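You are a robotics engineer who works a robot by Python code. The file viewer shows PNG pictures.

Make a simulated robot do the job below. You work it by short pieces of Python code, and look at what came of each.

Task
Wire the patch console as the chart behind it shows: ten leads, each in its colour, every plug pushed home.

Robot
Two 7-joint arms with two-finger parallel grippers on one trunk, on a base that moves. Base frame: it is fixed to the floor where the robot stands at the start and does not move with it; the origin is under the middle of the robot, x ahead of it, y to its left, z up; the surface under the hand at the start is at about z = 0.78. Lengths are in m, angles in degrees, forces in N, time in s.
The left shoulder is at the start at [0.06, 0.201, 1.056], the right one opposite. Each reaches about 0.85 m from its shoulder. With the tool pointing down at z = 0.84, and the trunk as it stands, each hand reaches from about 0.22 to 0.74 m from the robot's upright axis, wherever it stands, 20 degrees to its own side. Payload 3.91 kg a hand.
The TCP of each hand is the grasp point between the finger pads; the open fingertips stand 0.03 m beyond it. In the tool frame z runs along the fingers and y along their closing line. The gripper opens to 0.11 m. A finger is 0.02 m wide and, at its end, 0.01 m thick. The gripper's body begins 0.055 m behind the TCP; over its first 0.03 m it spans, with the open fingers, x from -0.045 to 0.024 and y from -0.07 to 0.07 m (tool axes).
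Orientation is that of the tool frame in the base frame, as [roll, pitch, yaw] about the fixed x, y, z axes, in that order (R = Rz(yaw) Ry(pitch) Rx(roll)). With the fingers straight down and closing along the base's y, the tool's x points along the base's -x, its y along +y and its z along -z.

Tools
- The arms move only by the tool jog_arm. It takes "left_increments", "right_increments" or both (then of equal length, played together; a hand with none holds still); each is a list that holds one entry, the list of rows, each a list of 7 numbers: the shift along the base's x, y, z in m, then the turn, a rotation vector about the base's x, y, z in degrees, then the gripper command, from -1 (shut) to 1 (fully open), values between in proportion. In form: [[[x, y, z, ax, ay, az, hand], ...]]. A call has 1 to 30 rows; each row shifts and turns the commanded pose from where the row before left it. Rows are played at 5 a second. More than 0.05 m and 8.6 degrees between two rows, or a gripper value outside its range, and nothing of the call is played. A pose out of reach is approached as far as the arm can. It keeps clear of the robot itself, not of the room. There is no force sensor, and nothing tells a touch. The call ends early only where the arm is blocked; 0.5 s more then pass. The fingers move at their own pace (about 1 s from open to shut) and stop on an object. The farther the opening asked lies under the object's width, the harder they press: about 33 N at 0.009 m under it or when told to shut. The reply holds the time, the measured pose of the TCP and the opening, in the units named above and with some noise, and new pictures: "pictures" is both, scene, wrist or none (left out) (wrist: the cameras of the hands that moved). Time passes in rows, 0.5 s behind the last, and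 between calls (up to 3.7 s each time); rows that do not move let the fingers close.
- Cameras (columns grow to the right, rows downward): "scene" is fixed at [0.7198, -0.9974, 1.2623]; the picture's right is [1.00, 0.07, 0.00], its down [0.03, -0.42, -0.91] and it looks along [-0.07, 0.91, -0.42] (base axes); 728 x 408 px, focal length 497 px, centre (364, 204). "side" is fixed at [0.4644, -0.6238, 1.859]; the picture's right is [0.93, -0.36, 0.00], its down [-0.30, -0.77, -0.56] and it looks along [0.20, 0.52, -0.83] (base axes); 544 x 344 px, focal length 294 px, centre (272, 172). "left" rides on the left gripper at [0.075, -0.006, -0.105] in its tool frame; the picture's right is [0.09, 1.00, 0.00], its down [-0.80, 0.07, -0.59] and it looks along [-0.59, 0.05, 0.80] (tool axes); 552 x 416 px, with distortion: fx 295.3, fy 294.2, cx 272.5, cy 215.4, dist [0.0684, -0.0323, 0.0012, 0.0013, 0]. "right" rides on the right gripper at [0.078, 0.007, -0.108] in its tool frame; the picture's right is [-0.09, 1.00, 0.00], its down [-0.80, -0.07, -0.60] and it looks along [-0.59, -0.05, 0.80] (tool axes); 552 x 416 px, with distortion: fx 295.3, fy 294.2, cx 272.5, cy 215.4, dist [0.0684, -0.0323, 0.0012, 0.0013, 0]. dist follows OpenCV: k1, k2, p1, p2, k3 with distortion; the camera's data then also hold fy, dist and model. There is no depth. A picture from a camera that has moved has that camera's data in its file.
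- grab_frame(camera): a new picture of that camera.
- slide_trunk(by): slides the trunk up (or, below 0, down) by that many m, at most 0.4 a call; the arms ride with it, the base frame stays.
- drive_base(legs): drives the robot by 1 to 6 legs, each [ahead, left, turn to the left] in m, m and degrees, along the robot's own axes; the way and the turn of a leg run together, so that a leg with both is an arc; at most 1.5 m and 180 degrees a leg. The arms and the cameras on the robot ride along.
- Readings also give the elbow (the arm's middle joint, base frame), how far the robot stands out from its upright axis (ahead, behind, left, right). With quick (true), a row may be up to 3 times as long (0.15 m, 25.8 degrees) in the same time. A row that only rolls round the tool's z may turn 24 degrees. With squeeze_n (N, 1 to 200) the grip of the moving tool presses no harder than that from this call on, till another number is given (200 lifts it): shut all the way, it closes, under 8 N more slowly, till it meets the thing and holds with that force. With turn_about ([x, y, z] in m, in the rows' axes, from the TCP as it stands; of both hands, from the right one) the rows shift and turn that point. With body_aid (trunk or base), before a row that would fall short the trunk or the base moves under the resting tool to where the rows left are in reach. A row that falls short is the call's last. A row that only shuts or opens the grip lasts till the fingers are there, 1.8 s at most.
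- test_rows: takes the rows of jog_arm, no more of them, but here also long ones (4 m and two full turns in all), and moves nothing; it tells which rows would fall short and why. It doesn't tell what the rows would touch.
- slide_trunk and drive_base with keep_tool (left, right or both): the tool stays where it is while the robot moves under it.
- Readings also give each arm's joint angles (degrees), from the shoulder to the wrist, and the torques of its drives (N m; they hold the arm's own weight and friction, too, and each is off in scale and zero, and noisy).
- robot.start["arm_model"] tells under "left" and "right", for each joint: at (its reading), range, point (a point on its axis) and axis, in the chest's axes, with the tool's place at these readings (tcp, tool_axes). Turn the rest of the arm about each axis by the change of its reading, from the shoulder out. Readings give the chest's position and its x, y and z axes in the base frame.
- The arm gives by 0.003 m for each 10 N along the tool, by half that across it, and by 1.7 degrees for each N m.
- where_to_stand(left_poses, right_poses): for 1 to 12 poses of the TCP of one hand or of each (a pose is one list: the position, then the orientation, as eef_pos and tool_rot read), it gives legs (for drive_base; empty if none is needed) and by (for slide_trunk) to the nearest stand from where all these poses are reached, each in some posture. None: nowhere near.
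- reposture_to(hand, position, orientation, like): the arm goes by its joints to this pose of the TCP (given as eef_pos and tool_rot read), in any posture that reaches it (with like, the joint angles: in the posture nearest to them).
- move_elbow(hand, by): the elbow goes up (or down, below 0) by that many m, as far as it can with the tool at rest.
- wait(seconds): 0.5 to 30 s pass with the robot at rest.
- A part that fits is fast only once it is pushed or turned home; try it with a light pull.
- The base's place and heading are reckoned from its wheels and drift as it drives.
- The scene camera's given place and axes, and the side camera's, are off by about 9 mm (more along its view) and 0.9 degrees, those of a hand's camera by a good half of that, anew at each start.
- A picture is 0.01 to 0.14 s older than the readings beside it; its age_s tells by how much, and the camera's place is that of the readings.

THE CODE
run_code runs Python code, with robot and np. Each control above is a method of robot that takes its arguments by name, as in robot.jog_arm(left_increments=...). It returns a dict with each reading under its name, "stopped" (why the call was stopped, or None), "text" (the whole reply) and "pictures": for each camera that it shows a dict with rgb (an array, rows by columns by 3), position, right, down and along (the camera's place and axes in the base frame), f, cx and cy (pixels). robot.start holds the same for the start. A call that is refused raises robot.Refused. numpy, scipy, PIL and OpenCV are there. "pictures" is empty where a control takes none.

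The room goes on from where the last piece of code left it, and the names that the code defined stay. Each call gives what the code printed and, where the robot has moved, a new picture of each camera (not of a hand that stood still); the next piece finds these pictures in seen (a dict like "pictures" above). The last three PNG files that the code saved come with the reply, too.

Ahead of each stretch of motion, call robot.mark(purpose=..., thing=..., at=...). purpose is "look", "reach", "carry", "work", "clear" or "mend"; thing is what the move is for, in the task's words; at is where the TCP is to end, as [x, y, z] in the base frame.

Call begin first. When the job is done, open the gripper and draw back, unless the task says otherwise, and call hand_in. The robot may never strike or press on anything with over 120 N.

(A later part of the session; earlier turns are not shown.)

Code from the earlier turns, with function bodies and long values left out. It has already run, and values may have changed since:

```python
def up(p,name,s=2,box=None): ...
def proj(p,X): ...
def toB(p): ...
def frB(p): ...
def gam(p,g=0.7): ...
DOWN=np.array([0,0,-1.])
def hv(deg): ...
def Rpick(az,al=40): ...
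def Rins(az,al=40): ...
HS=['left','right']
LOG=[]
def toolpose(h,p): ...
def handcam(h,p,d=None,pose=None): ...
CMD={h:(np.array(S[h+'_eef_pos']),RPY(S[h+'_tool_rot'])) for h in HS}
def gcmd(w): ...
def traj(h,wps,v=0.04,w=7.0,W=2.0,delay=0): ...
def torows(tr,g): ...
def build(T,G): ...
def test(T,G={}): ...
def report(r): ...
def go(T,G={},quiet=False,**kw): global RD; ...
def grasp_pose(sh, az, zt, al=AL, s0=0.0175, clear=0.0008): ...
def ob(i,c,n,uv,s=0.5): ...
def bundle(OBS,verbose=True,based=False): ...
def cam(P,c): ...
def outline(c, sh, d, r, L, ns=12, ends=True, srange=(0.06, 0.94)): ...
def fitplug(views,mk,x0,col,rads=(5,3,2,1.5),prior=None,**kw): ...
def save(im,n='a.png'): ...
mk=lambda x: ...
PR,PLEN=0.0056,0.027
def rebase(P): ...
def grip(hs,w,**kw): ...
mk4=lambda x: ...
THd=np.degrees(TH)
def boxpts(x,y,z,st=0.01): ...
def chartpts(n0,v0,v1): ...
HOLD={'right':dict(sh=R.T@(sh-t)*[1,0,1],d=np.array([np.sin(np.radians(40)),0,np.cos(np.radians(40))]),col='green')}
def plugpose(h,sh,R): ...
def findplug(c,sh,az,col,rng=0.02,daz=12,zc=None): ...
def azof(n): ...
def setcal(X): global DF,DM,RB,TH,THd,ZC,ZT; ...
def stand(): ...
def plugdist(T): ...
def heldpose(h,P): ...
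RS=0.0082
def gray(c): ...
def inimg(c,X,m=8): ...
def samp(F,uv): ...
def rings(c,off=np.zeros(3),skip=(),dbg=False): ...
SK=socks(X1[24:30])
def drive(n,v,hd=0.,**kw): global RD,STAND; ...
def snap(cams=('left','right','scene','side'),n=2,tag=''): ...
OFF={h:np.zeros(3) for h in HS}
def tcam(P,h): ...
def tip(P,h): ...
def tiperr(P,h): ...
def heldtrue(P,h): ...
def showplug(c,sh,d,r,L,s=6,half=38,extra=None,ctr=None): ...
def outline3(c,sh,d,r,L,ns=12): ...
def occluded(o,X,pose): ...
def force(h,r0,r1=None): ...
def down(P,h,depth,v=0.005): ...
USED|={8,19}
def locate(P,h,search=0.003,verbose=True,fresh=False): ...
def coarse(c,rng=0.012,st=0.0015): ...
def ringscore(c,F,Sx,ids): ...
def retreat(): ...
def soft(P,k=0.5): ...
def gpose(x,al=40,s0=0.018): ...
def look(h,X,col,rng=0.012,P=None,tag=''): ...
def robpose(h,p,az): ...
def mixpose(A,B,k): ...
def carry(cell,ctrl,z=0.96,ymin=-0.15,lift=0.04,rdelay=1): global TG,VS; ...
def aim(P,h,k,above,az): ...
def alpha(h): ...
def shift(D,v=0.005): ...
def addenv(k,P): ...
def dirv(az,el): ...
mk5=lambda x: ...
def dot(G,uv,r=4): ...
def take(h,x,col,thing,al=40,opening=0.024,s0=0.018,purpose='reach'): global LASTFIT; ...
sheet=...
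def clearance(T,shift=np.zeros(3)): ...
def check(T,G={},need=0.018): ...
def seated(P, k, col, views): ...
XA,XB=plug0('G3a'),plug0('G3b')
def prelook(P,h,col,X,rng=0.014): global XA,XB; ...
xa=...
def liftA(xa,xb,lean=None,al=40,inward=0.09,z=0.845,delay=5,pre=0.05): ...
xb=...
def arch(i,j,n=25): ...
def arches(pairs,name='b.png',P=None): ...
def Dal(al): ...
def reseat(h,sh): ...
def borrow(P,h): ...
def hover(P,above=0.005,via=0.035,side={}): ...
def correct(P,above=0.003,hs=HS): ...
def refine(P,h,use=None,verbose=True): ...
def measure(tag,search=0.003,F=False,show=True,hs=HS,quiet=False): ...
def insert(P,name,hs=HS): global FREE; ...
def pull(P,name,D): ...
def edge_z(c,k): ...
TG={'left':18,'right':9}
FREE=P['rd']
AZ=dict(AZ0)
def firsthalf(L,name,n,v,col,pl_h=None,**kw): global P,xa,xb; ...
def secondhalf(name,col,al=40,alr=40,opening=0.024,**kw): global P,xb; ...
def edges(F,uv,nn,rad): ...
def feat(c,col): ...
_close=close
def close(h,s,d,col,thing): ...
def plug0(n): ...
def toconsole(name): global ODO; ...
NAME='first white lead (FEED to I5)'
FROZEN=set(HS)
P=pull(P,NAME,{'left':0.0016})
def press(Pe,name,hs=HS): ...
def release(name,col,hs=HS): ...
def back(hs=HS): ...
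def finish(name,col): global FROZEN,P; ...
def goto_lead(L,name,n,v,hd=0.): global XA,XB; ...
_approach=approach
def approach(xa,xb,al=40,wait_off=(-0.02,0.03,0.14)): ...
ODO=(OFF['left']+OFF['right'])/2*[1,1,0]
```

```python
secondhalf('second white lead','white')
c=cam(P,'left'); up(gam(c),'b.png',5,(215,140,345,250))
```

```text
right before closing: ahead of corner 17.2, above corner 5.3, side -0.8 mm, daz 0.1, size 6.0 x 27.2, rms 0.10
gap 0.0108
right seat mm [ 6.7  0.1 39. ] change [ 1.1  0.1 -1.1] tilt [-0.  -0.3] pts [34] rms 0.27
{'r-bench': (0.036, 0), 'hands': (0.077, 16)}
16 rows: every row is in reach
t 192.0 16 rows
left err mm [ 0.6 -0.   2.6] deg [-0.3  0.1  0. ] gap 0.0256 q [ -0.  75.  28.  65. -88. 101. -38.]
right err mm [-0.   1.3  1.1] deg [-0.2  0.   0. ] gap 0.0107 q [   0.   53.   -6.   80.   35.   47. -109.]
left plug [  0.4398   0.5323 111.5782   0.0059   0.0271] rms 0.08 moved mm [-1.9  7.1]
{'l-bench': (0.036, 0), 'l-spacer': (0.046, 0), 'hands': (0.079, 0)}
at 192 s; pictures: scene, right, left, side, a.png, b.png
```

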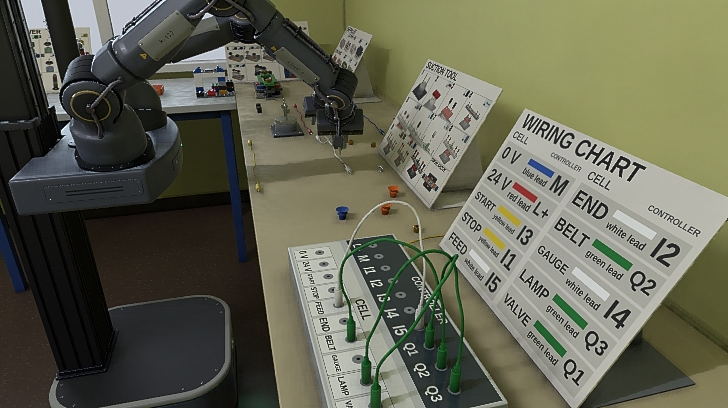

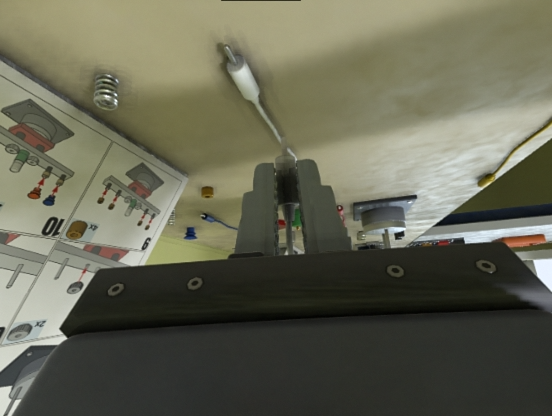

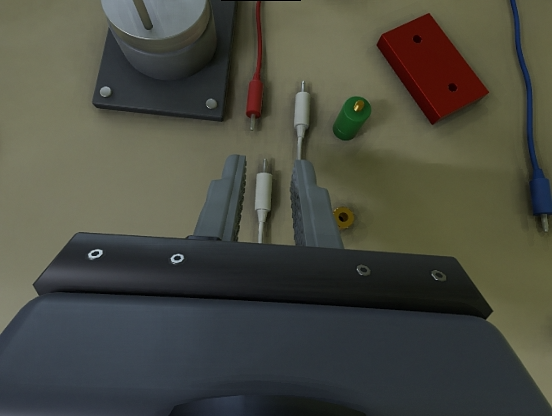

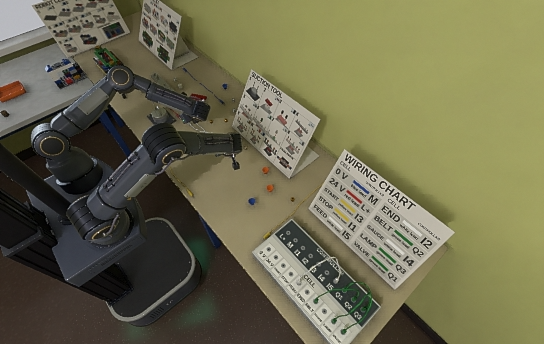

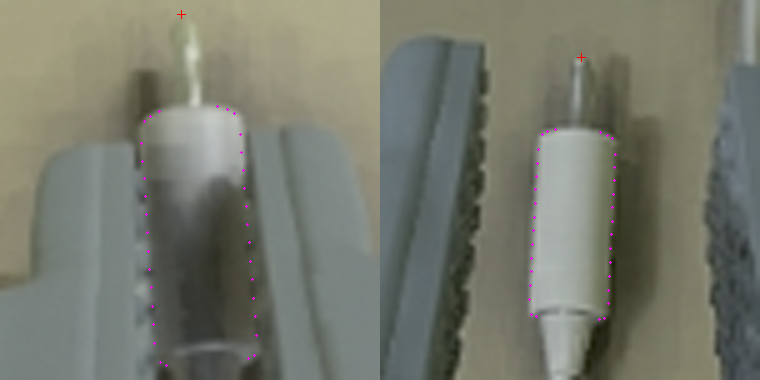

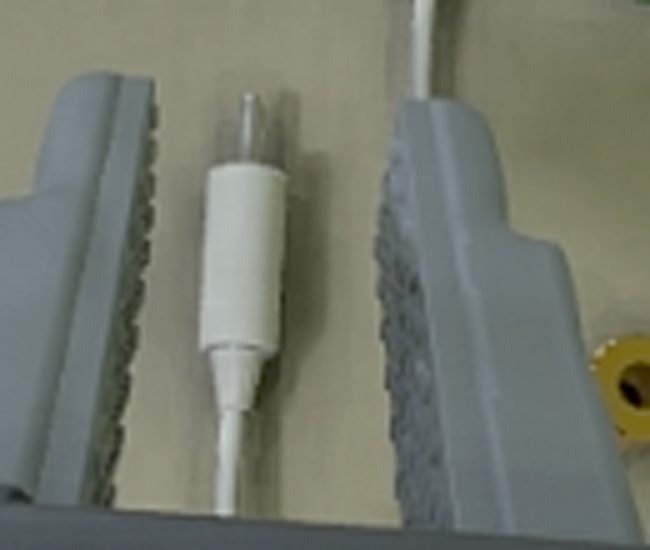

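```python
reseat('right',(5.7,0,40.2))
def close(h,s,d,col,thing):
    if col=='white': FROZEN.add(h)
    im=_close(h,s,d,'any' if col=='white' else col,thing)
    if col=='white': print('seat',(HOLD[h]['sh']*1e3).round(1)); reseat_=HOLD[h]; reseat_['sh0']=reseat_['sh'].copy(); reseat_['d0']=reseat_['d'].copy()
    return im
FROZEN={'right'}
im=take('left',xb,'white','left plug of the second white lead',opening=0.021)
NAME='second white lead (GAUGE to I4)'
T=carry(7,5,z=1.04,ymin=-0.17); ok=check(T); plugdist(T); print(VS)
if ok:
    robot.mark(purpose='carry',thing=NAME,at=list(map(float,T['left'][-1][0])))
    go(T); P=toconsole(NAME); sheet(P,s=4); arches([(8,19),(6,18),(9,17),(4,16)],P=P)
```

```text
left before closing: ahead of corner 16.8, above corner 5.3, side 1.0 mm, daz -0.4, size 5.9 x 27.1, rms 0.11
gap 0.0104
seat [ 5.4  0.  39.8]
{'l-bench': (0.036, 0), 'l-spacer': (0.046, 0), 'hands': (0.079, 0)}
17 rows: every row is in reach
cable span [0.29 0.29 0.28 0.28 0.27 0.26 0.25 0.23 0.22 0.21 0.21 0.2  0.2  0.18 0.17 0.16 0.15 0.15]
-0.5410272416459054
t 198.2 17 rows
left err mm [1.5 0.3 1.7] deg [ 0.  -0.1 -0.1] gap 0.0104 q [ 11.  66.  74.  59. -48.  74. -46.]
right err mm [ 2.3  0.2 -2.1] deg [ 0.1  0.1 -0.1] gap 0.0107 q [-73.   9. -66. 119.  -6.  20.  -9.]
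leg [-0.052 -0.658  0.   ] t 202.0 stopped None at [-0.0415 -0.5376  0.    ] -0.07
left err mm [ 4.1 -2.5  2.5] deg [ 0.  -0.1  0.2] gap 0.0104 q [ 11.  66.  74.  59. -48.  74. -46.]
right err mm [ 5.5 -2.  -1.7] deg [0.1 0.1 0.3] gap 0.0107 q [-73.   9. -66. 119.  -6.  20.  -9.]
left no sockets
right [10, 11, 12, 13, 14] rms px 0.04 shift mm [-2.   0.5 -1.5] deg [-0.29  0.09 -0.76] sd [1.9 0.8 1.9]
left tip [  1.2  34.8 202.4]
right tip [-12.4  10.9 197.4]
at 202 s; pictures: scene, right, left, side, a.png, b.png
```

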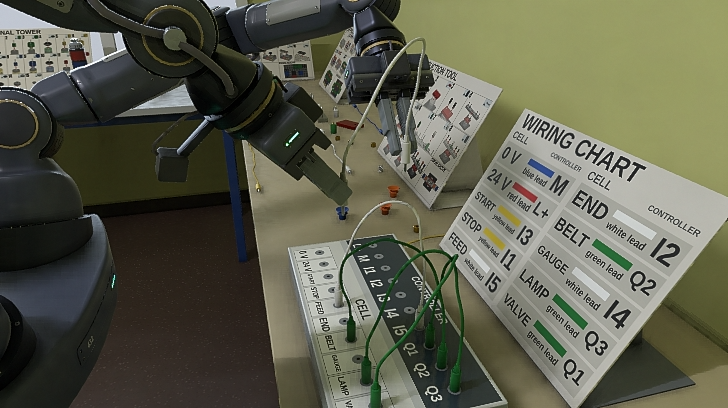

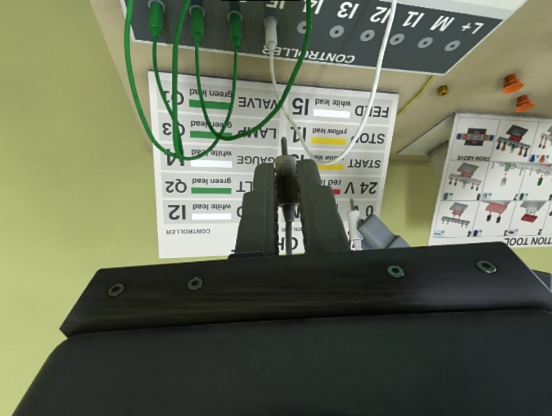

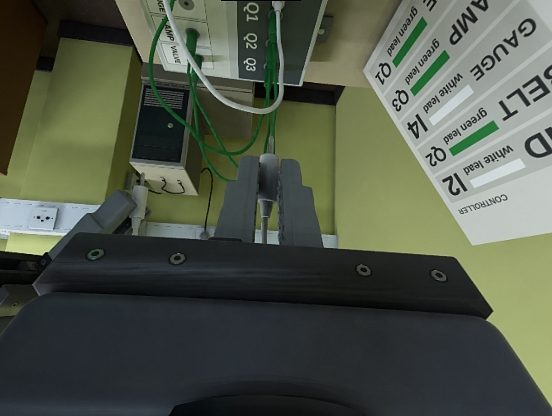

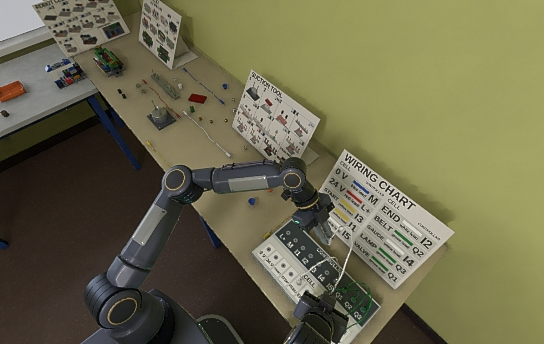

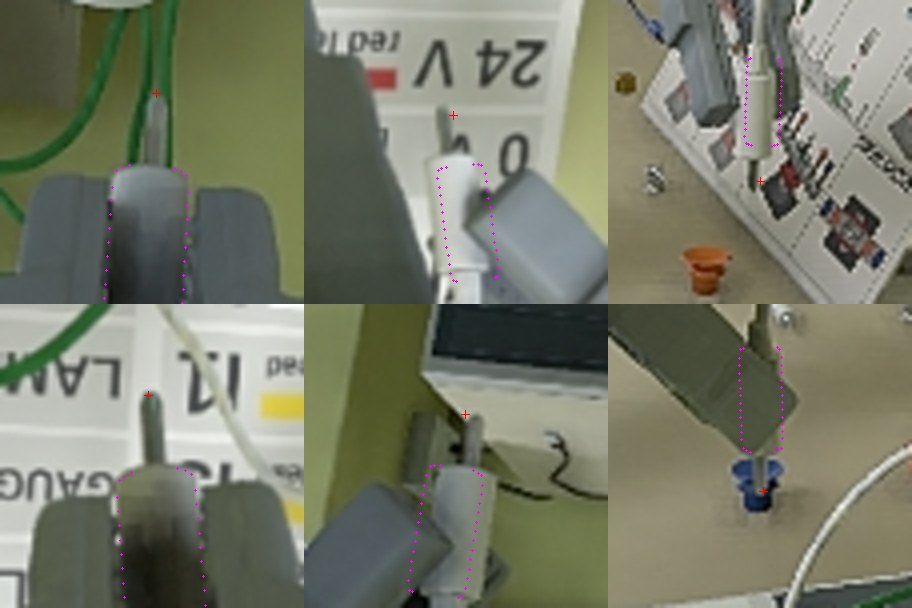

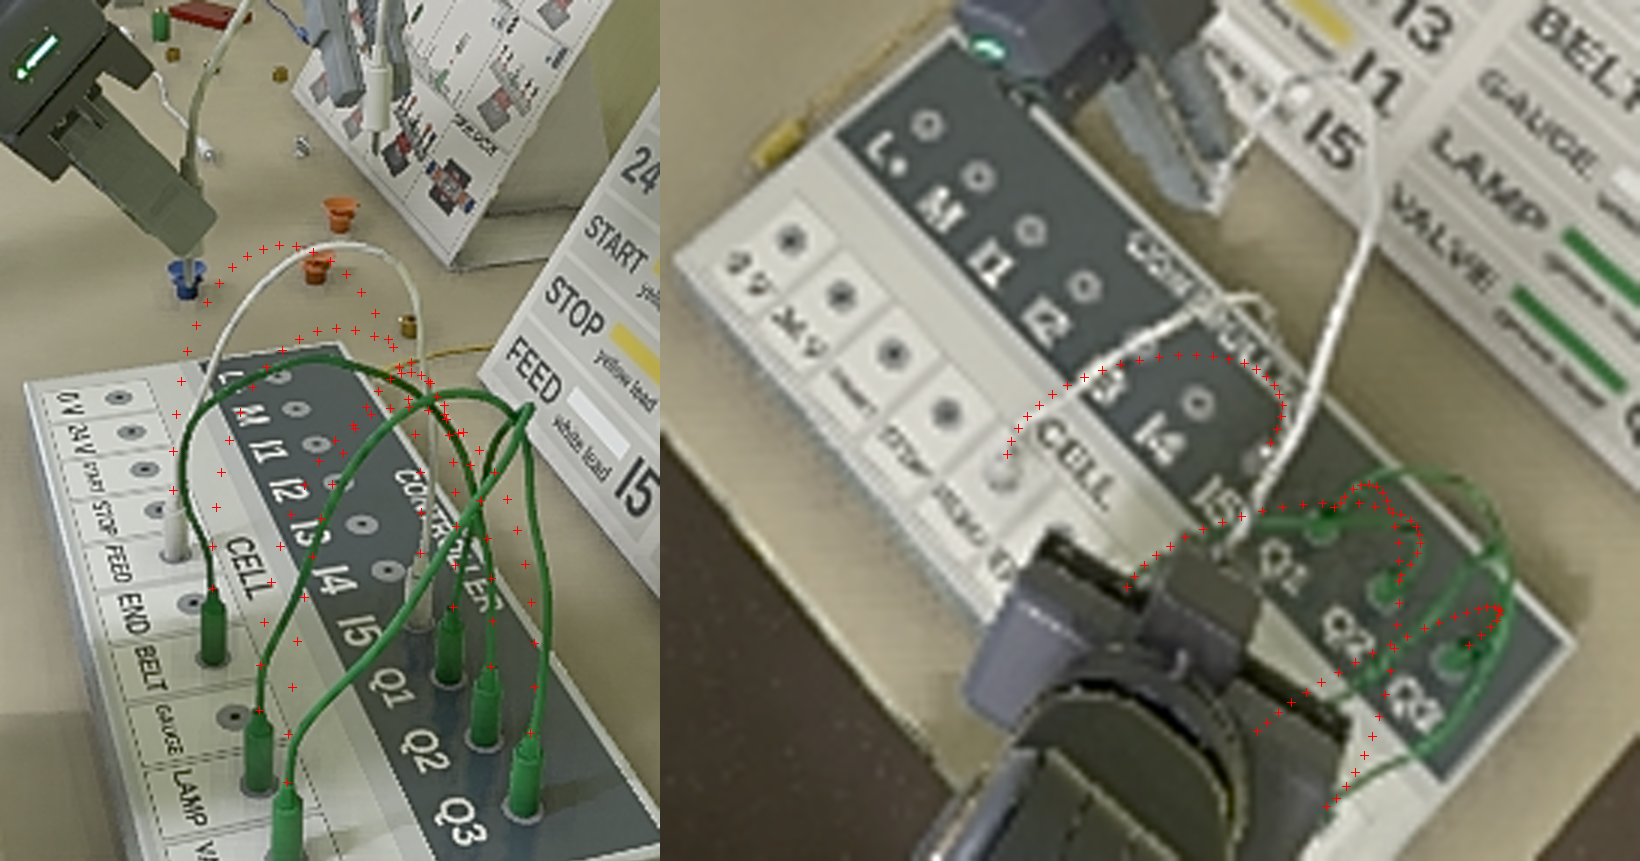

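```python
OFF['left']+=frB([-0.0028,-0.002,0]); t,R=P['true_left']; P['true_left']=(t+frB([-0.0028,-0.002,0]),R)
T=hover(P,0.008,side={'left':(0.003,0.045,0),'right':(-0.035,0,0)})
if check(T):
    robot.mark(purpose='carry',thing=NAME,at=list(map(float,T['left'][-1][0])))
    go(T)
    P=snap(tag='hover W2',n=3)
    for h in HS: locate(P,h,0.006,fresh=True)
    for h in HS: print(tiperr(P,h).round(1),np.degrees(toB(heldtrue(P,h)[1])[:2]).round(1))
    sheet(P,s=6,half=32)
```

```text
{'hands': (0.096, 10)}
11 rows: every row is in reach
t 204.8 11 rows
left err mm [-0.6  0.4  1.7] deg [ 0.2  0.1 -0.3] gap 0.0104 q [ 15.  83.  65.  66. -57.  56. -49.]
right err mm [ 0.3 -0.1 -0.4] deg [-0.2  0.2  0.1] gap 0.0107 q [ -2.  33.  -6. 127.  -2. -18. -25.]
left [5, 7, 14, 15] rms px 0.09 shift mm [-3.8 -3.2  2.6] deg [ 0.15 -0.13 -0.3 ] sd [0.2 0.2 0.2]
right [2, 3, 5, 7, 12, 13, 14, 15] rms px 0.18 shift mm [-3.1 -0.6 -0.2] deg [-0.21  0.13 -0.97] sd [0.3 0.2 0.2]
[-1.6 -0.3  9.8] [0.1 0.3]
[-2.1  0.6 10.2] [-0.1 -0.1]
at 205 s; pictures: scene, right, left, side, a.png
```

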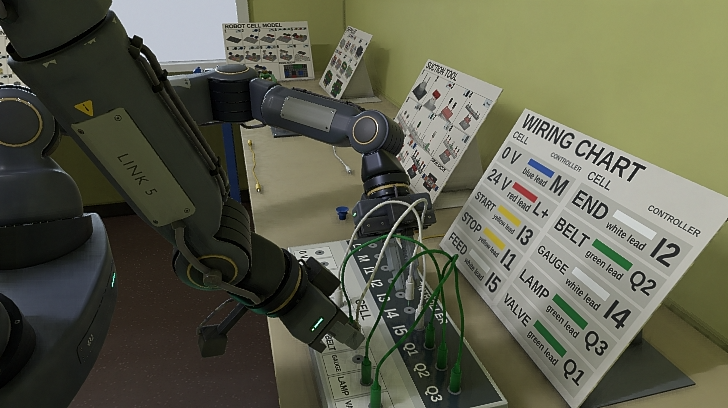

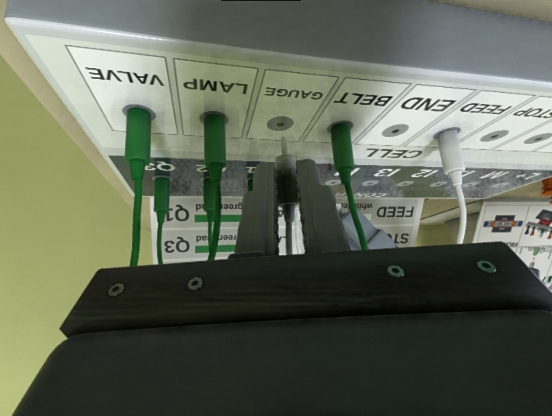

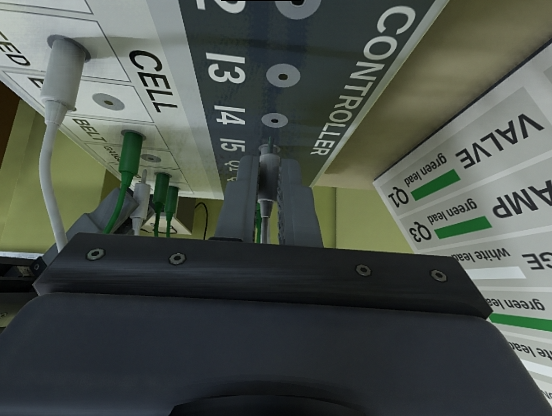

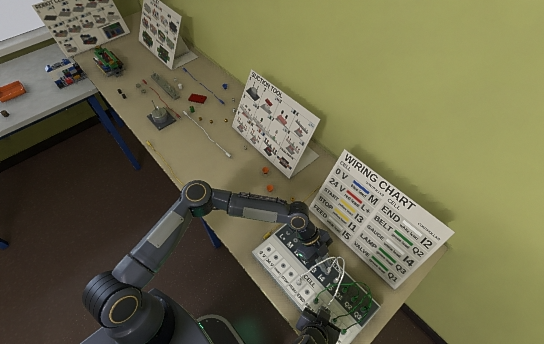

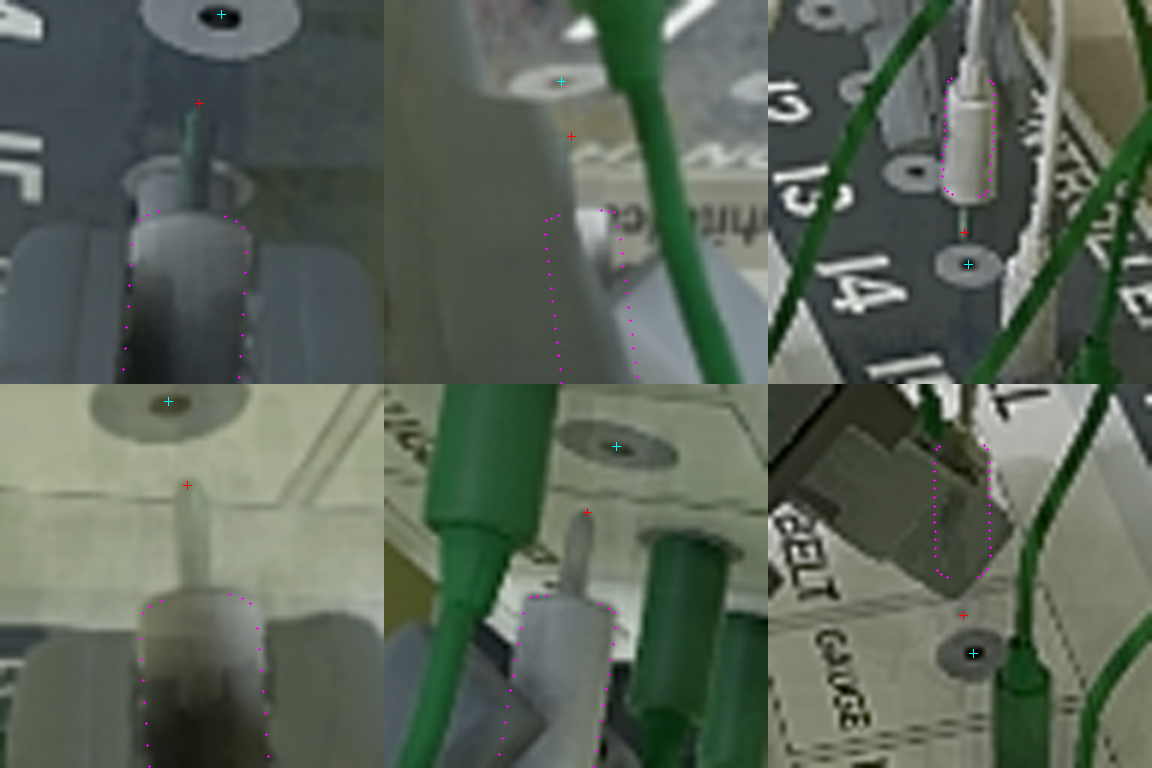

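```python
reseat('left',(4.9,0.1,40.8)); reseat('right',(6.1,0,40.3))
P=correct(P)
```

```text
left [5, 7, 13, 14, 15] rms px 0.1 shift mm [-4.6 -4.1  1.9] deg [ 0.18 -0.04 -0.38] sd [0.1 0.2 0.2]
right [3, 5, 7, 12, 13, 14] rms px 0.06 shift mm [-2.3  0.8 -1. ] deg [-0.27  0.11 -0.79] sd [0.2 0.2 0.2]
    mouth left 5 rings, tip err [-0.3 -0.7  1.8] tilt deg [-0.  -0.1]
    mouth right 6 rings, tip err [ 0.7 -1.   2.5] tilt deg [-0.1 -0.1]
at 206 s; pictures: scene, right, left, side, a.png
```

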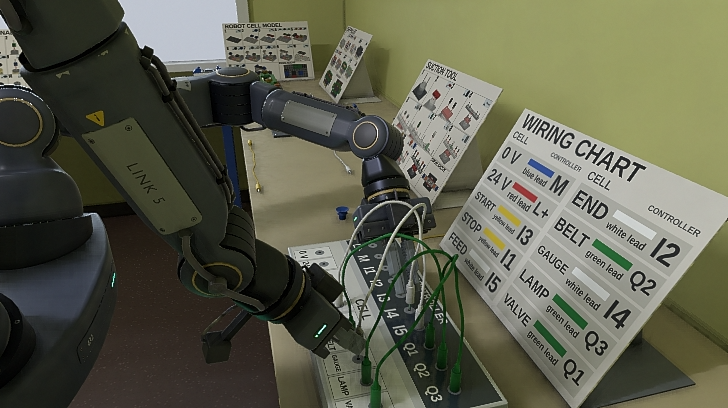

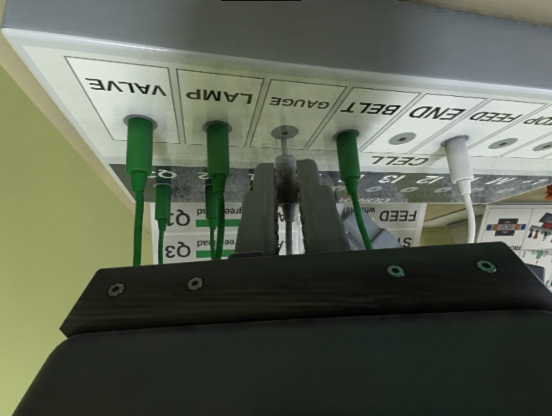

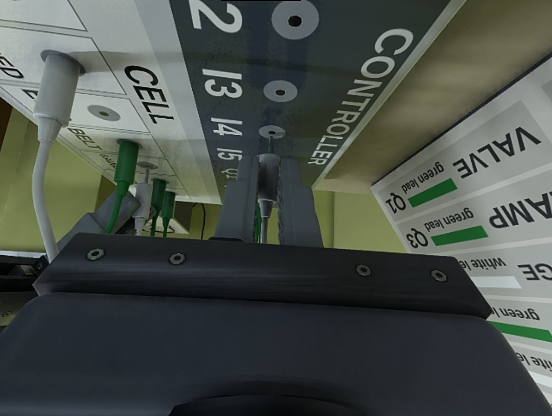

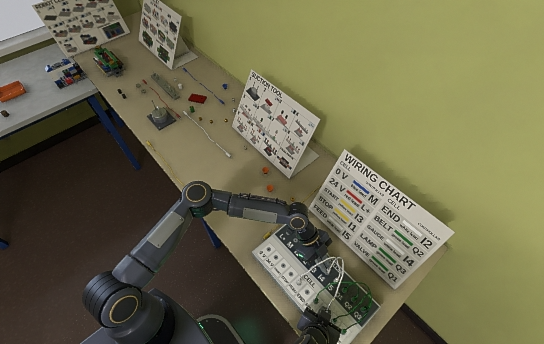

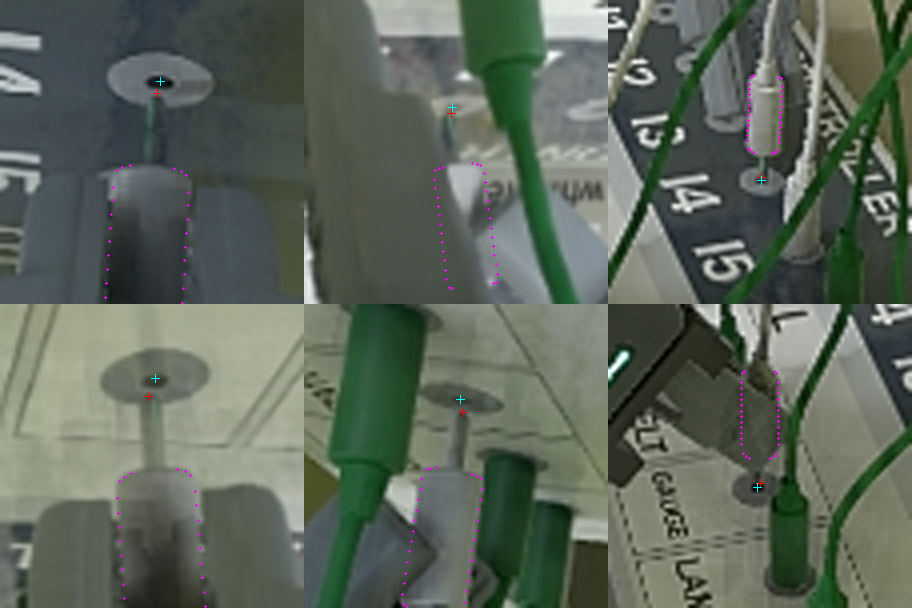

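```python
P=insert(P,NAME)
finish(NAME,'any')
```

```text
entered  left 3 rings, tip err [-0.2  0.3 -4.4] tilt deg [-0.1 -0.3] F [ 0.3  0.2 -2.5]
    entered  right 4 rings, tip err [ 0.5 -0.1 -5. ] tilt deg [ 0.1 -0. ] F [-1.3  0.9 -2.5]
    home sec left 3 rings, tip err [ -0.    0.1 -14. ] tilt deg [ 0.2 -1.1] F [  1.2   1.1 -15.5]
    home sec right 2 rings, tip err [  0.9   0.1 -13.9] tilt deg [0.9 0.2] F [  1.    1.  -15.6]
    pull sec left 3 rings, tip err [ -0.    0.3 -14. ] tilt deg [-0.2 -0.1] F [-0.1  0.7  3. ]
    pull sec right 3 rings, tip err [  0.9   0.3 -14. ] tilt deg [0.  0.2] F [-3.3 -0.8  3.4]
relaxed F [array([ 0.7, -0.3, -2.2]), array([-1.6, -1.5, -1.6])]
seated gap mm [np.float64(0.6), np.float64(-0.3)]
t 213.7 8 rows
left err mm [-1.  -0.4  2.5] deg [-0.2 -0.   0. ] gap 0.0255 q [ 30.  72.  70.  72. -50.  65. -57.]
right err mm [ 3.8  1.7 -2.6] deg [-0.   0.1  0. ] gap 0.0258 q [ -1.  14.  -7. 139.  -4. -12. -26.]
after [[np.float64(-1.5), np.float64(0.1)], [np.float64(-2.0), np.float64(0.5)]]
at 214 s; pictures: scene, right, left, side, a.png, b.png
```

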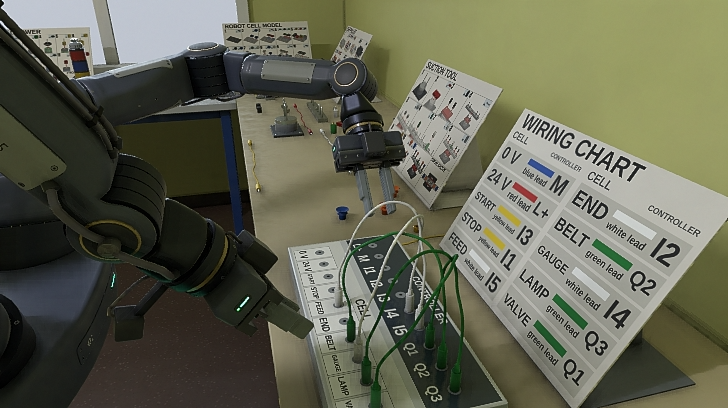

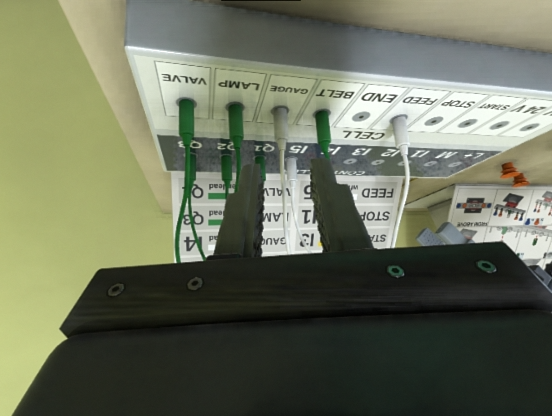

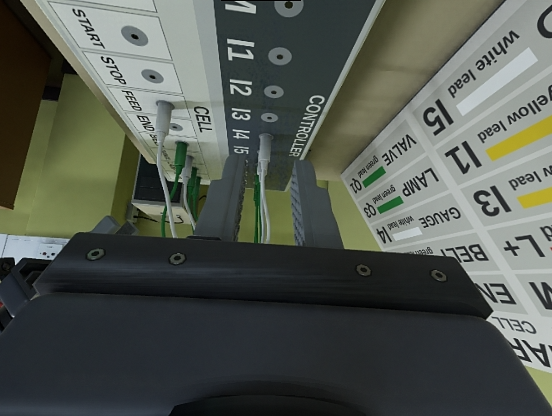

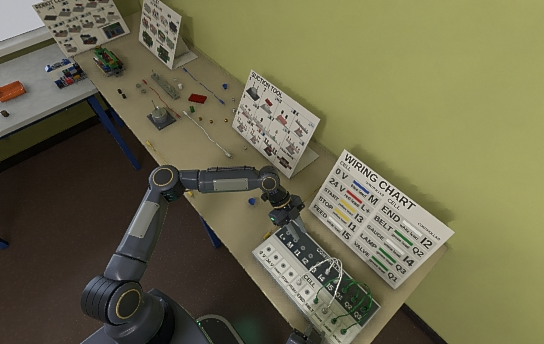

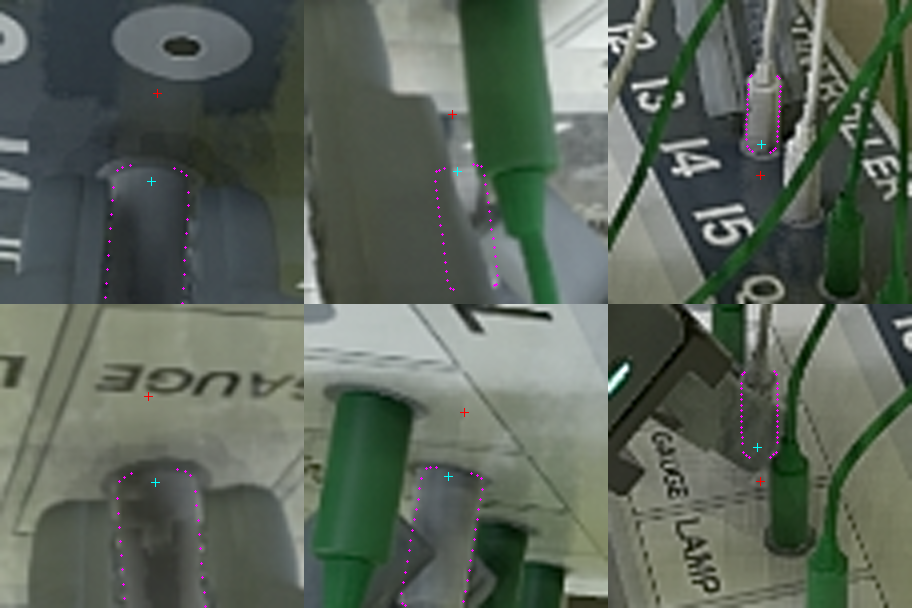

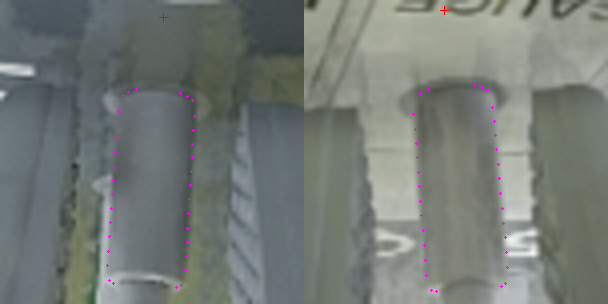

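```python
ODO=(OFF['left']+OFF['right'])/2*[1,1,0]
_rings=rings
ANG2=np.linspace(-1.85,1.85,17)
def rings(c,off=np.zeros(3),skip=(),dbg=False):
    out=_rings(c,off,skip,dbg); G=gray(c)
    for k in skip:
        X=SK[k]+off
        if not inimg(c,X)[0]: continue
        w=np.array(c['position'])-X; a=np.arctan2(w[1],w[0])+ANG2; C=np.c_[np.cos(a),np.sin(a),0*a]
        uv=proj(c,X+C*RS); nn=proj(c,X+C*RS+np.c_[-C[:,1],C[:,0],0*a]*1e-4)-uv
        nn=nn[:,::-1]*[1,-1]; nn/=np.linalg.norm(nn,axis=1)[:,None]; m=proj(c,X)[0]; nn*=np.sign(((uv-m)*nn).sum(1))[:,None]
        minor=((uv-m)*nn).sum(1).min()
        if minor<4.0: continue
        F=G if k>=10 else -G; x0,y0=np.maximum(m.astype(int)-45,0); Fc=F[y0:y0+90,x0:x0+90]; o=np.array([x0,y0]); d=np.zeros(2)
        for rad in (1.6,1.0):
            e,g=edges(Fc,uv+d-o,nn,rad); b=((e+o-uv)*nn).sum(1)+0.12; w=np.clip(g/max(np.percentile(g,70),1e-3),0.02,1); ww=w.copy()
            for it in range(5):
                d=np.linalg.lstsq(nn*ww[:,None],b*ww,rcond=None)[0]; res=b-nn@d; ww=w/np.sqrt(1+(res/.25)**2)
        good=((np.abs(res)<.4)&(g>5)&(w>.3)).mean()
        if dbg: print('used',k,d.round(2),round(good,2),round(minor,1))
        if good>=.8: out[int(k)]=m+d
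    return out
for q in [q for q in LOG if q['tag'].startswith('pull sec')][-1:]:
    for h in HS: print(h); rings(tcam(q,h),skip=USED,dbg=True)
firsthalf('Y1','first yellow lead',-0.07,0.12,'yellow')
```

```text
left
5 [ 0.01  0.01 -0.13] 1.0 49.0 5.3
13 [ 0.05  0.01 -0.28] 1.0 38.1 16.8
14 [-0.09 -0.03 -0.19] 1.0 36.3 8.9
used 4 [-0.09  0.12] 1.0 8.9
used 15 [-0.16 -0.04] 0.88 6.1
used 16 [-0.65 -0.58] 0.0 4.1
right
3 [-0.02 -0.04 -0.13] 1.0 46.4 3.2
5 [ 0.03  0.02 -0.16] 1.0 48.6 4.4
14 [ 0.    0.02 -0.04] 0.95 15.9 1.9
used 6 [-0.13  0.09] 1.0 5.5
used 7 [-0.04  0.22] 1.0 6.3
used 8 [0.17 0.37] 1.0 7.0
used 9 [0.41 0.52] 1.0 7.3
leg [-0.026  0.659  0.   ] t 217.4 stopped None at [-0.07    0.1123  0.    ] 0.93
left err mm [-5.9  1.3  2.1] deg [-0.1 -0.  -0.3] gap 0.0255 q [ 30.  72.  70.  72. -50.  65. -57.]
right err mm [-2.7  2.2 -0.6] deg [ 0.   0.  -0.2] gap 0.0258 q [ -0.  14.  -6. 139.  -4. -11. -26.]
{'hands': (0.094, 19)}
19 rows: every row is in reach
t 221.5 19 rows
left err mm [-1.3  2.3  1.7] deg [-0.3  0.1  0.2] gap 0.0255 q [ 46.  41.  65. 106. -59.  74. -48.]
right err mm [-0.9  1.5  1. ] deg [-0.1  0.2 -0.1] gap 0.0258 q [-56.  76. -43.  89. -18.  63. -49.]
right plug [  0.3626   0.0909 -70.2628   0.0055   0.0269] rms 0.06 moved mm [-9.6  4.1]
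left plug [  0.2275   0.4658 109.7955   0.0054   0.0262] rms 0.1 moved mm [-3.3 -0.1]
at 222 s; pictures: scene, right, left, side, a.png
```

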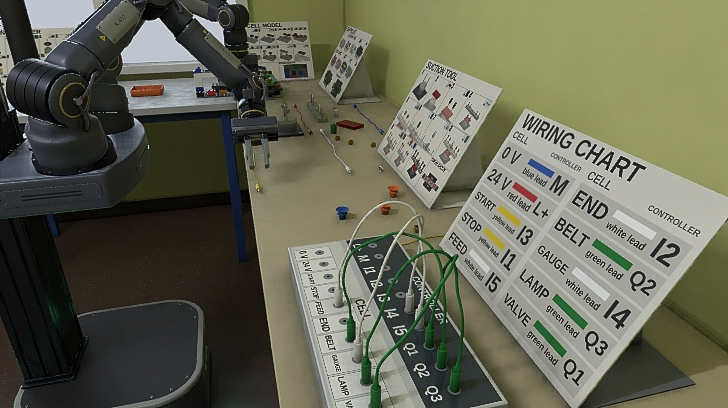

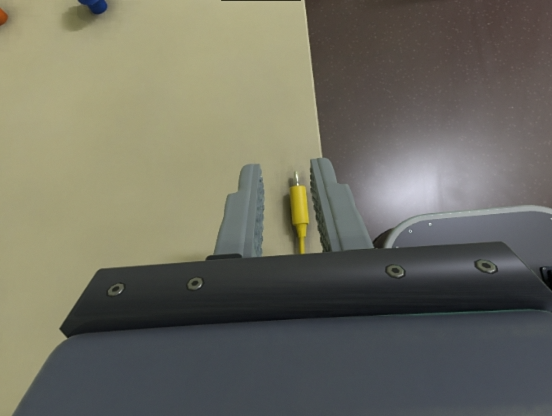

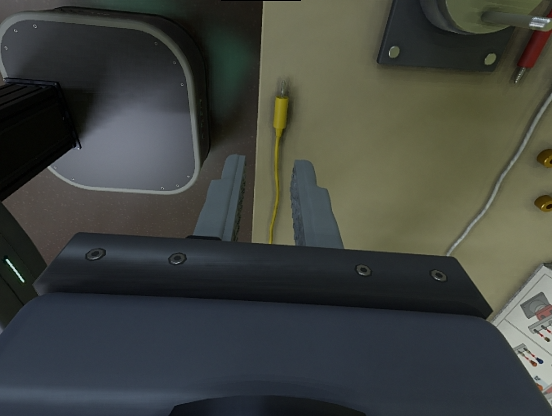

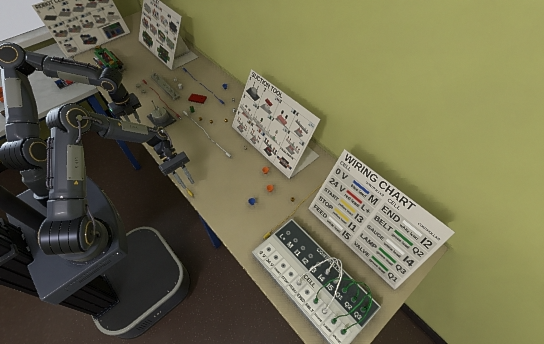

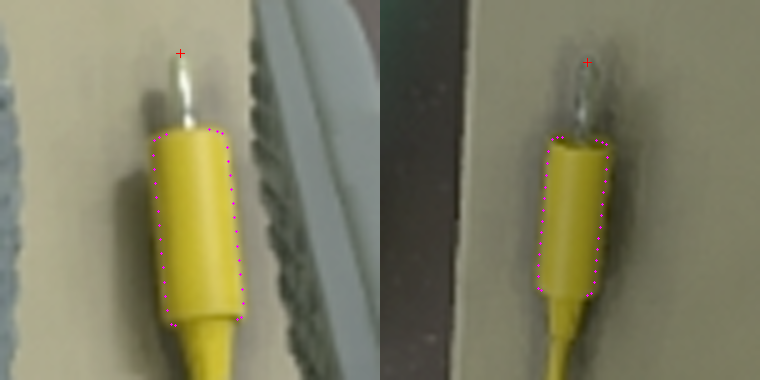

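```python
secondhalf('first yellow lead','yellow',lean=xa[2],inward=0.084)
```

```text
right before closing: ahead of corner 19.7, above corner 5.5, side -1.4 mm, daz -0.4, size 5.5 x 26.8, rms 0.09
gap 0.0105
right seat mm [ 7.   0.1 41.8] change [-0.3  0.1 -0.1] tilt [0.1 0. ] pts [34] rms 0.11
{'r-bench': (0.037, 0), 'hands': (0.085, 16)}
16 rows: every row is in reach
t 228.2 16 rows
left err mm [ 1.1 -0.6  0.3] deg [-0.3  0.1 -0.2] gap 0.0255 q [  5.  63.  30. 101. -84.  99. -16.]
right err mm [ 1.4 -1.  -1.1] deg [0.  0.2 0.1] gap 0.0105 q [  14.   41.   12.  108.   22.   35. -113.]
left plug [  0.2271   0.4647 108.3968   0.0055   0.0269] rms 0.06 moved mm [-0.7 -1. ]
{'l-bench': (0.036, 0), 'hands': (0.079, 0)}
at 228 s; pictures: scene, right, left, side, a.png
```

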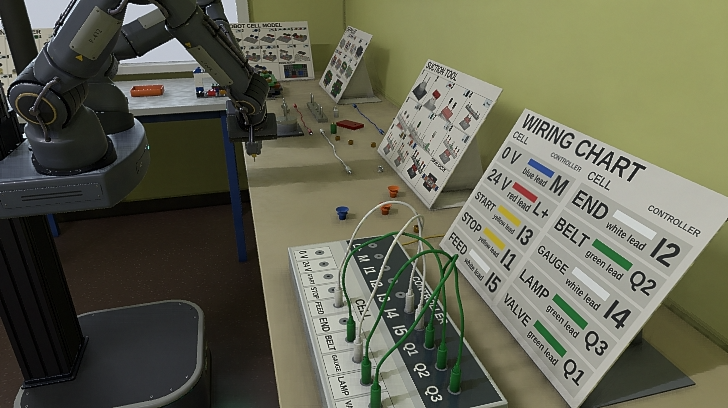

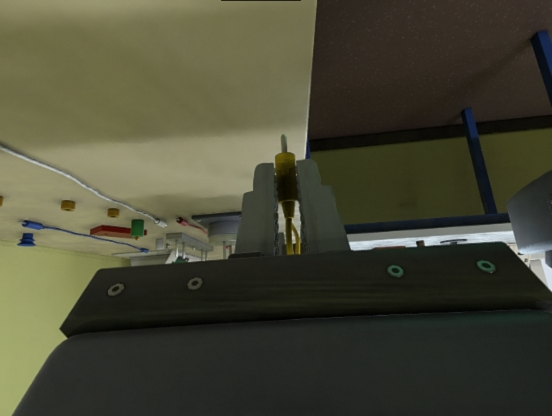

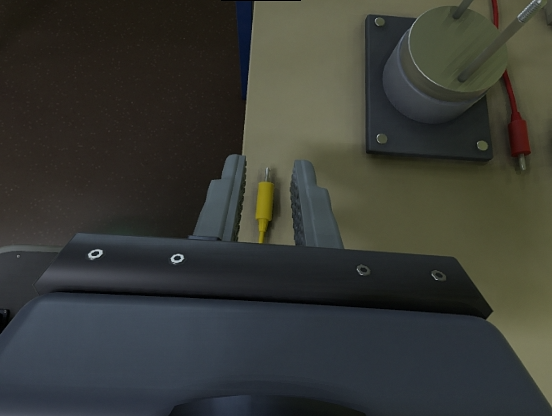

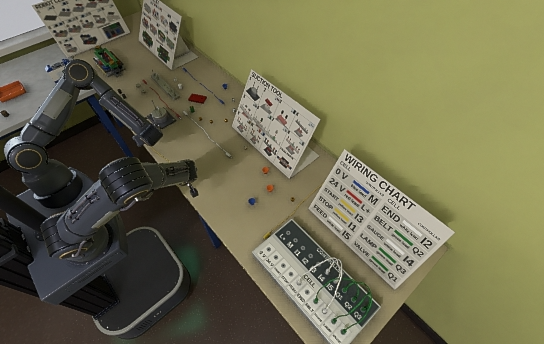

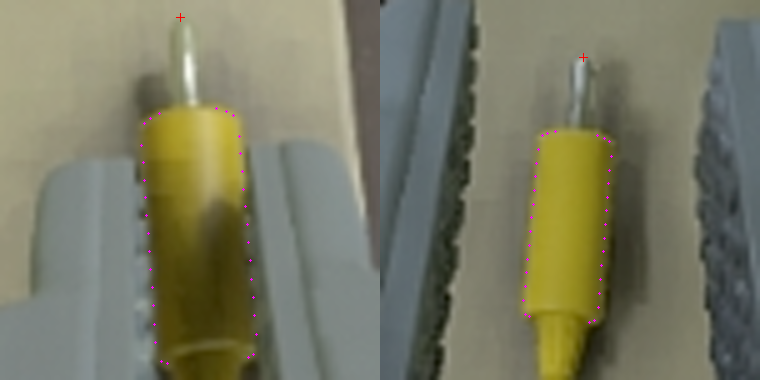

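```python
im=take('left',xb,'yellow','left plug of the first yellow lead')
NAME='first yellow lead (START to I3)'
T=carry(2,4); ok=check(T); plugdist(T); print(VS)
if ok:
    robot.mark(purpose='carry',thing=NAME,at=list(map(float,T['left'][-1][0])))
    go(T); P=toconsole(NAME)
    T=hover(P,0.005,side={'left':(0,0.02,0)})
    if check(T):
        robot.mark(purpose='carry',thing=NAME,at=list(map(float,T['left'][-1][0])))
        go(T); P=measure('hover Y1',0.005,show=False); sheet(P,s=5,half=32)
```

```text
left before closing: ahead of corner 18.2, above corner 4.2, side -0.3 mm, daz 0.3, size 5.4 x 27.0, rms 0.09
gap 0.0103
left seat mm [ 5.4 -0.2 40.8] change [-0.1 -0.2 -0.7] tilt [-0.5 -0.2] pts [34] rms 0.24
{'l-bench': (0.036, 0), 'hands': (0.069, 17)}
17 rows: every row is in reach
cable span [0.29 0.29 0.28 0.27 0.25 0.23 0.2  0.18 0.17 0.16 0.15 0.14 0.12 0.11 0.11 0.11 0.11 0.11]
-0.44524878984038163
t 234.4 17 rows
left err mm [-0.4  2.3  2.9] deg [ 0.1 -0.  -0. ] gap 0.0101 q [ 13.  73.  71.  64. -53.  66. -45.]
right err mm [-0.3  0.7 -1.1] deg [-0.2 -0.  -0.2] gap 0.0105 q [-67.  32. -52. 123.  61.   5. -57.]
leg [ 0.028 -0.556 -0.934] t 237.8 stopped None at [-0.0317 -0.4489  0.    ] 0.73
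left err mm [-1.6  1.4  2.4] deg [ 0.  -0.1  0.1] gap 0.0101 q [ 13.  73.  71.  64. -53.  66. -45.]
right err mm [-1.5  1.1 -1.7] deg [-0.1  0.  -0.2] gap 0.0105 q [-67.  32. -52. 123.  61.   5. -57.]
left [5, 13, 14, 4, 6, 15] rms px 0.05 shift mm [-1.6 -2.6  1.8] deg [ 0.22  0.08 -0.69] sd [0.6 0.3 0.6]
right [10, 11, 12, 13, 14, 15, 16] rms px 0.04 shift mm [-0.6 -3.1 -0.8] deg [-0.23  0.05 -0.73] sd [0.7 0.8 0.5]
left seat mm [ 4.9 -0.1 42.2] change [-0.5 -0.1  0.6] tilt [1.1 0.1] pts [34, 10] rms 0.15
right seat mm [ 7.2 -0.  41.6] change [-0.1 -0.  -0.3] tilt [ 1.3 -0.2] pts [26, 34] rms 0.18
left tip [  5.   69.9 121.9]
right tip [ -5.4  13.4 118.2]
{'hands': (0.04, 7)}
9 rows: every row is in reach
t 240.0 9 rows
left err mm [0.4 0.5 0.8] deg [-0.   0.1 -0.2] gap 0.0101 q [  8.  86.  65.  62. -59.  53. -46.]
right err mm [ 0.8 -1.4  1.1] deg [-0.2 -0.1 -0. ] gap 0.0105 q [-14.  40.  -0. 127.  29. -28. -41.]
left [3, 5, 13, 14, 4, 15] rms px 0.07 shift mm [-2.7 -2.9  1.8] deg [ 0.19  0.09 -0.56] sd [0.1 0.1 0.1]
right [0, 1, 2, 3, 5, 10, 13, 14, 4] rms px 0.07 shift mm [-0.5 -1.2 -0.4] deg [-0.19 -0.03 -0.83] sd [0.1 0.1 0.1]
left seat mm [ 4.8 -0.  42.2] change [-0.  0. -0.] tilt [-0.1  0.2] pts [34, 19] rms 0.14
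    hover Y1 left 6 rings, tip err [-0.8 -0.   5.8] tilt deg [-0.  -0.1]
right seat mm [ 7.2  0.  42.2] change [-0.   0.   0.6] tilt [-0.3  0.2] pts [2, 34] rms 0.1
    hover Y1 right 9 rings, tip err [0.3 0.2 6.4] tilt deg [ 0.5 -0.2]
at 240 s; pictures: scene, right, left, side, a.png
```

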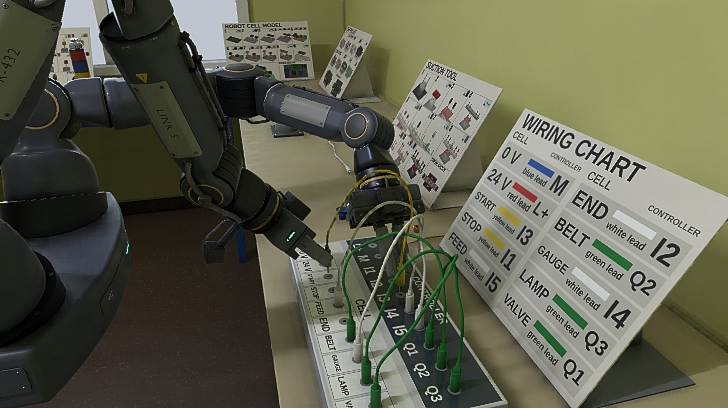

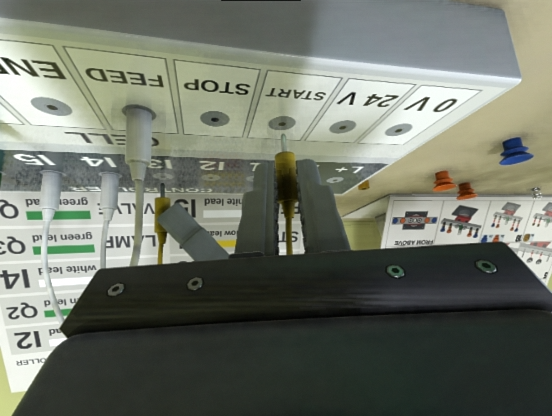

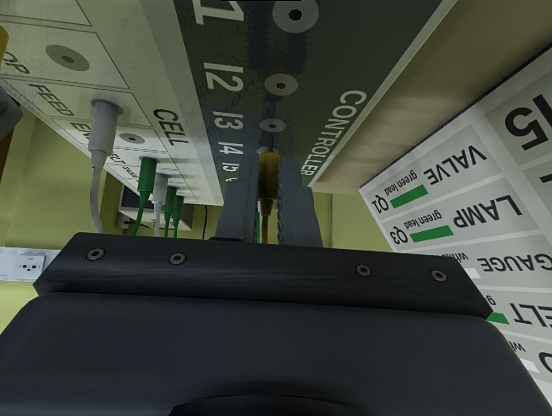

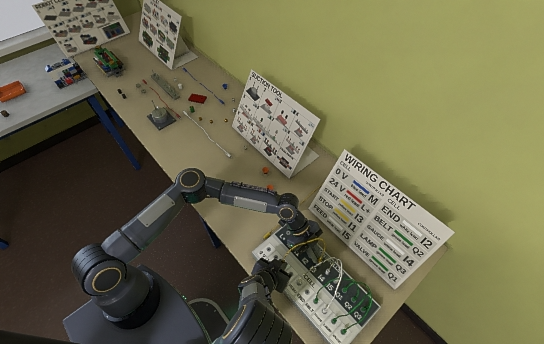

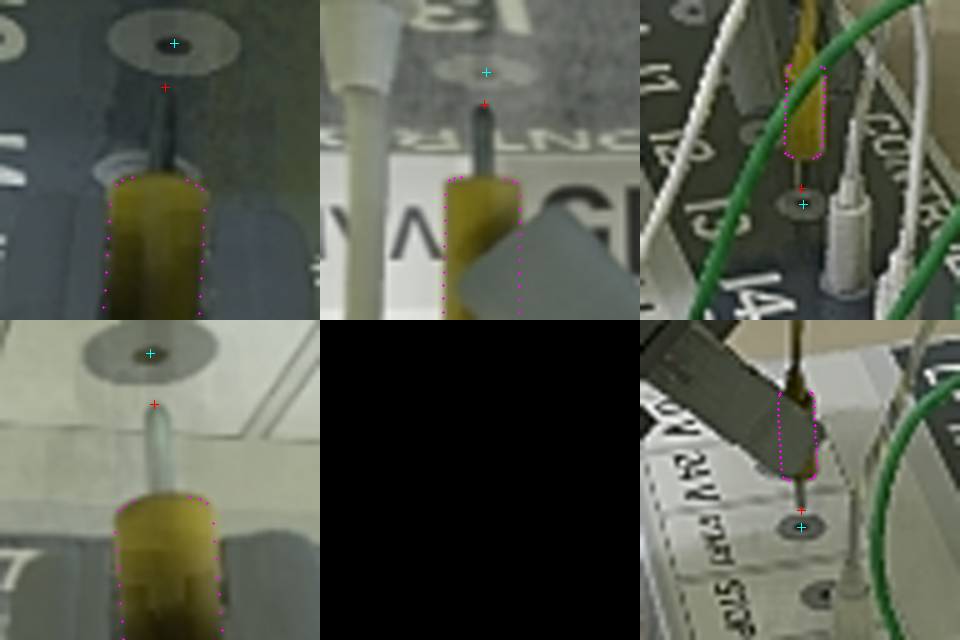

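```python
P=insert(P,NAME)
finish(NAME,'yellow')
```

```text
entered  left 6 rings, tip err [-0.3  0.2 -4.5] tilt deg [ 0. -1.] F [-0.9  2.  -3.7]
    entered  right 7 rings, tip err [-0.  -0.1 -3.8] tilt deg [ 0.4 -0.2] F [-1.8  0.2 -2.8]
    home fir left 6 rings, tip err [ -0.1   0.  -13.7] tilt deg [-0.  -0.9] F [  1.2   1.3 -17.3]
    home fir right 7 rings, tip err [  0.3   0.  -13.8] tilt deg [ 1.3 -0. ] F [  1.    2.8 -22.1]
    pull fir left 6 rings, tip err [ -0.2   0.2 -13.9] tilt deg [-0.3  0.3] F [0.6 2.7 0.5]
    pull fir right 7 rings, tip err [  0.1   0.  -13.7] tilt deg [-0.4 -0.1] F [-3.4 -2.7  2.3]
relaxed F [array([ 2.3,  0.8, -3.1]), array([-2.2,  0.2, -4.9])]
seated gap mm [np.float64(0.1), np.float64(0.3)]
t 248.2 8 rows
left err mm [-0.2  1.5 -0.4] deg [-0.2 -0.  -0.2] gap 0.0262 q [ 25.  75.  70.  72. -53.  62. -52.]
right err mm [0.1 0.2 0.1] deg [ 0.2 -0.2 -0.1] gap 0.0256 q [-20.  22.  -2. 141.  37. -25. -46.]
after [[np.float64(-0.1), np.float64(0.8)], [np.float64(0.6), np.float64(0.1)]]
at 248 s; pictures: scene, right, left, side, a.png, b.png
```

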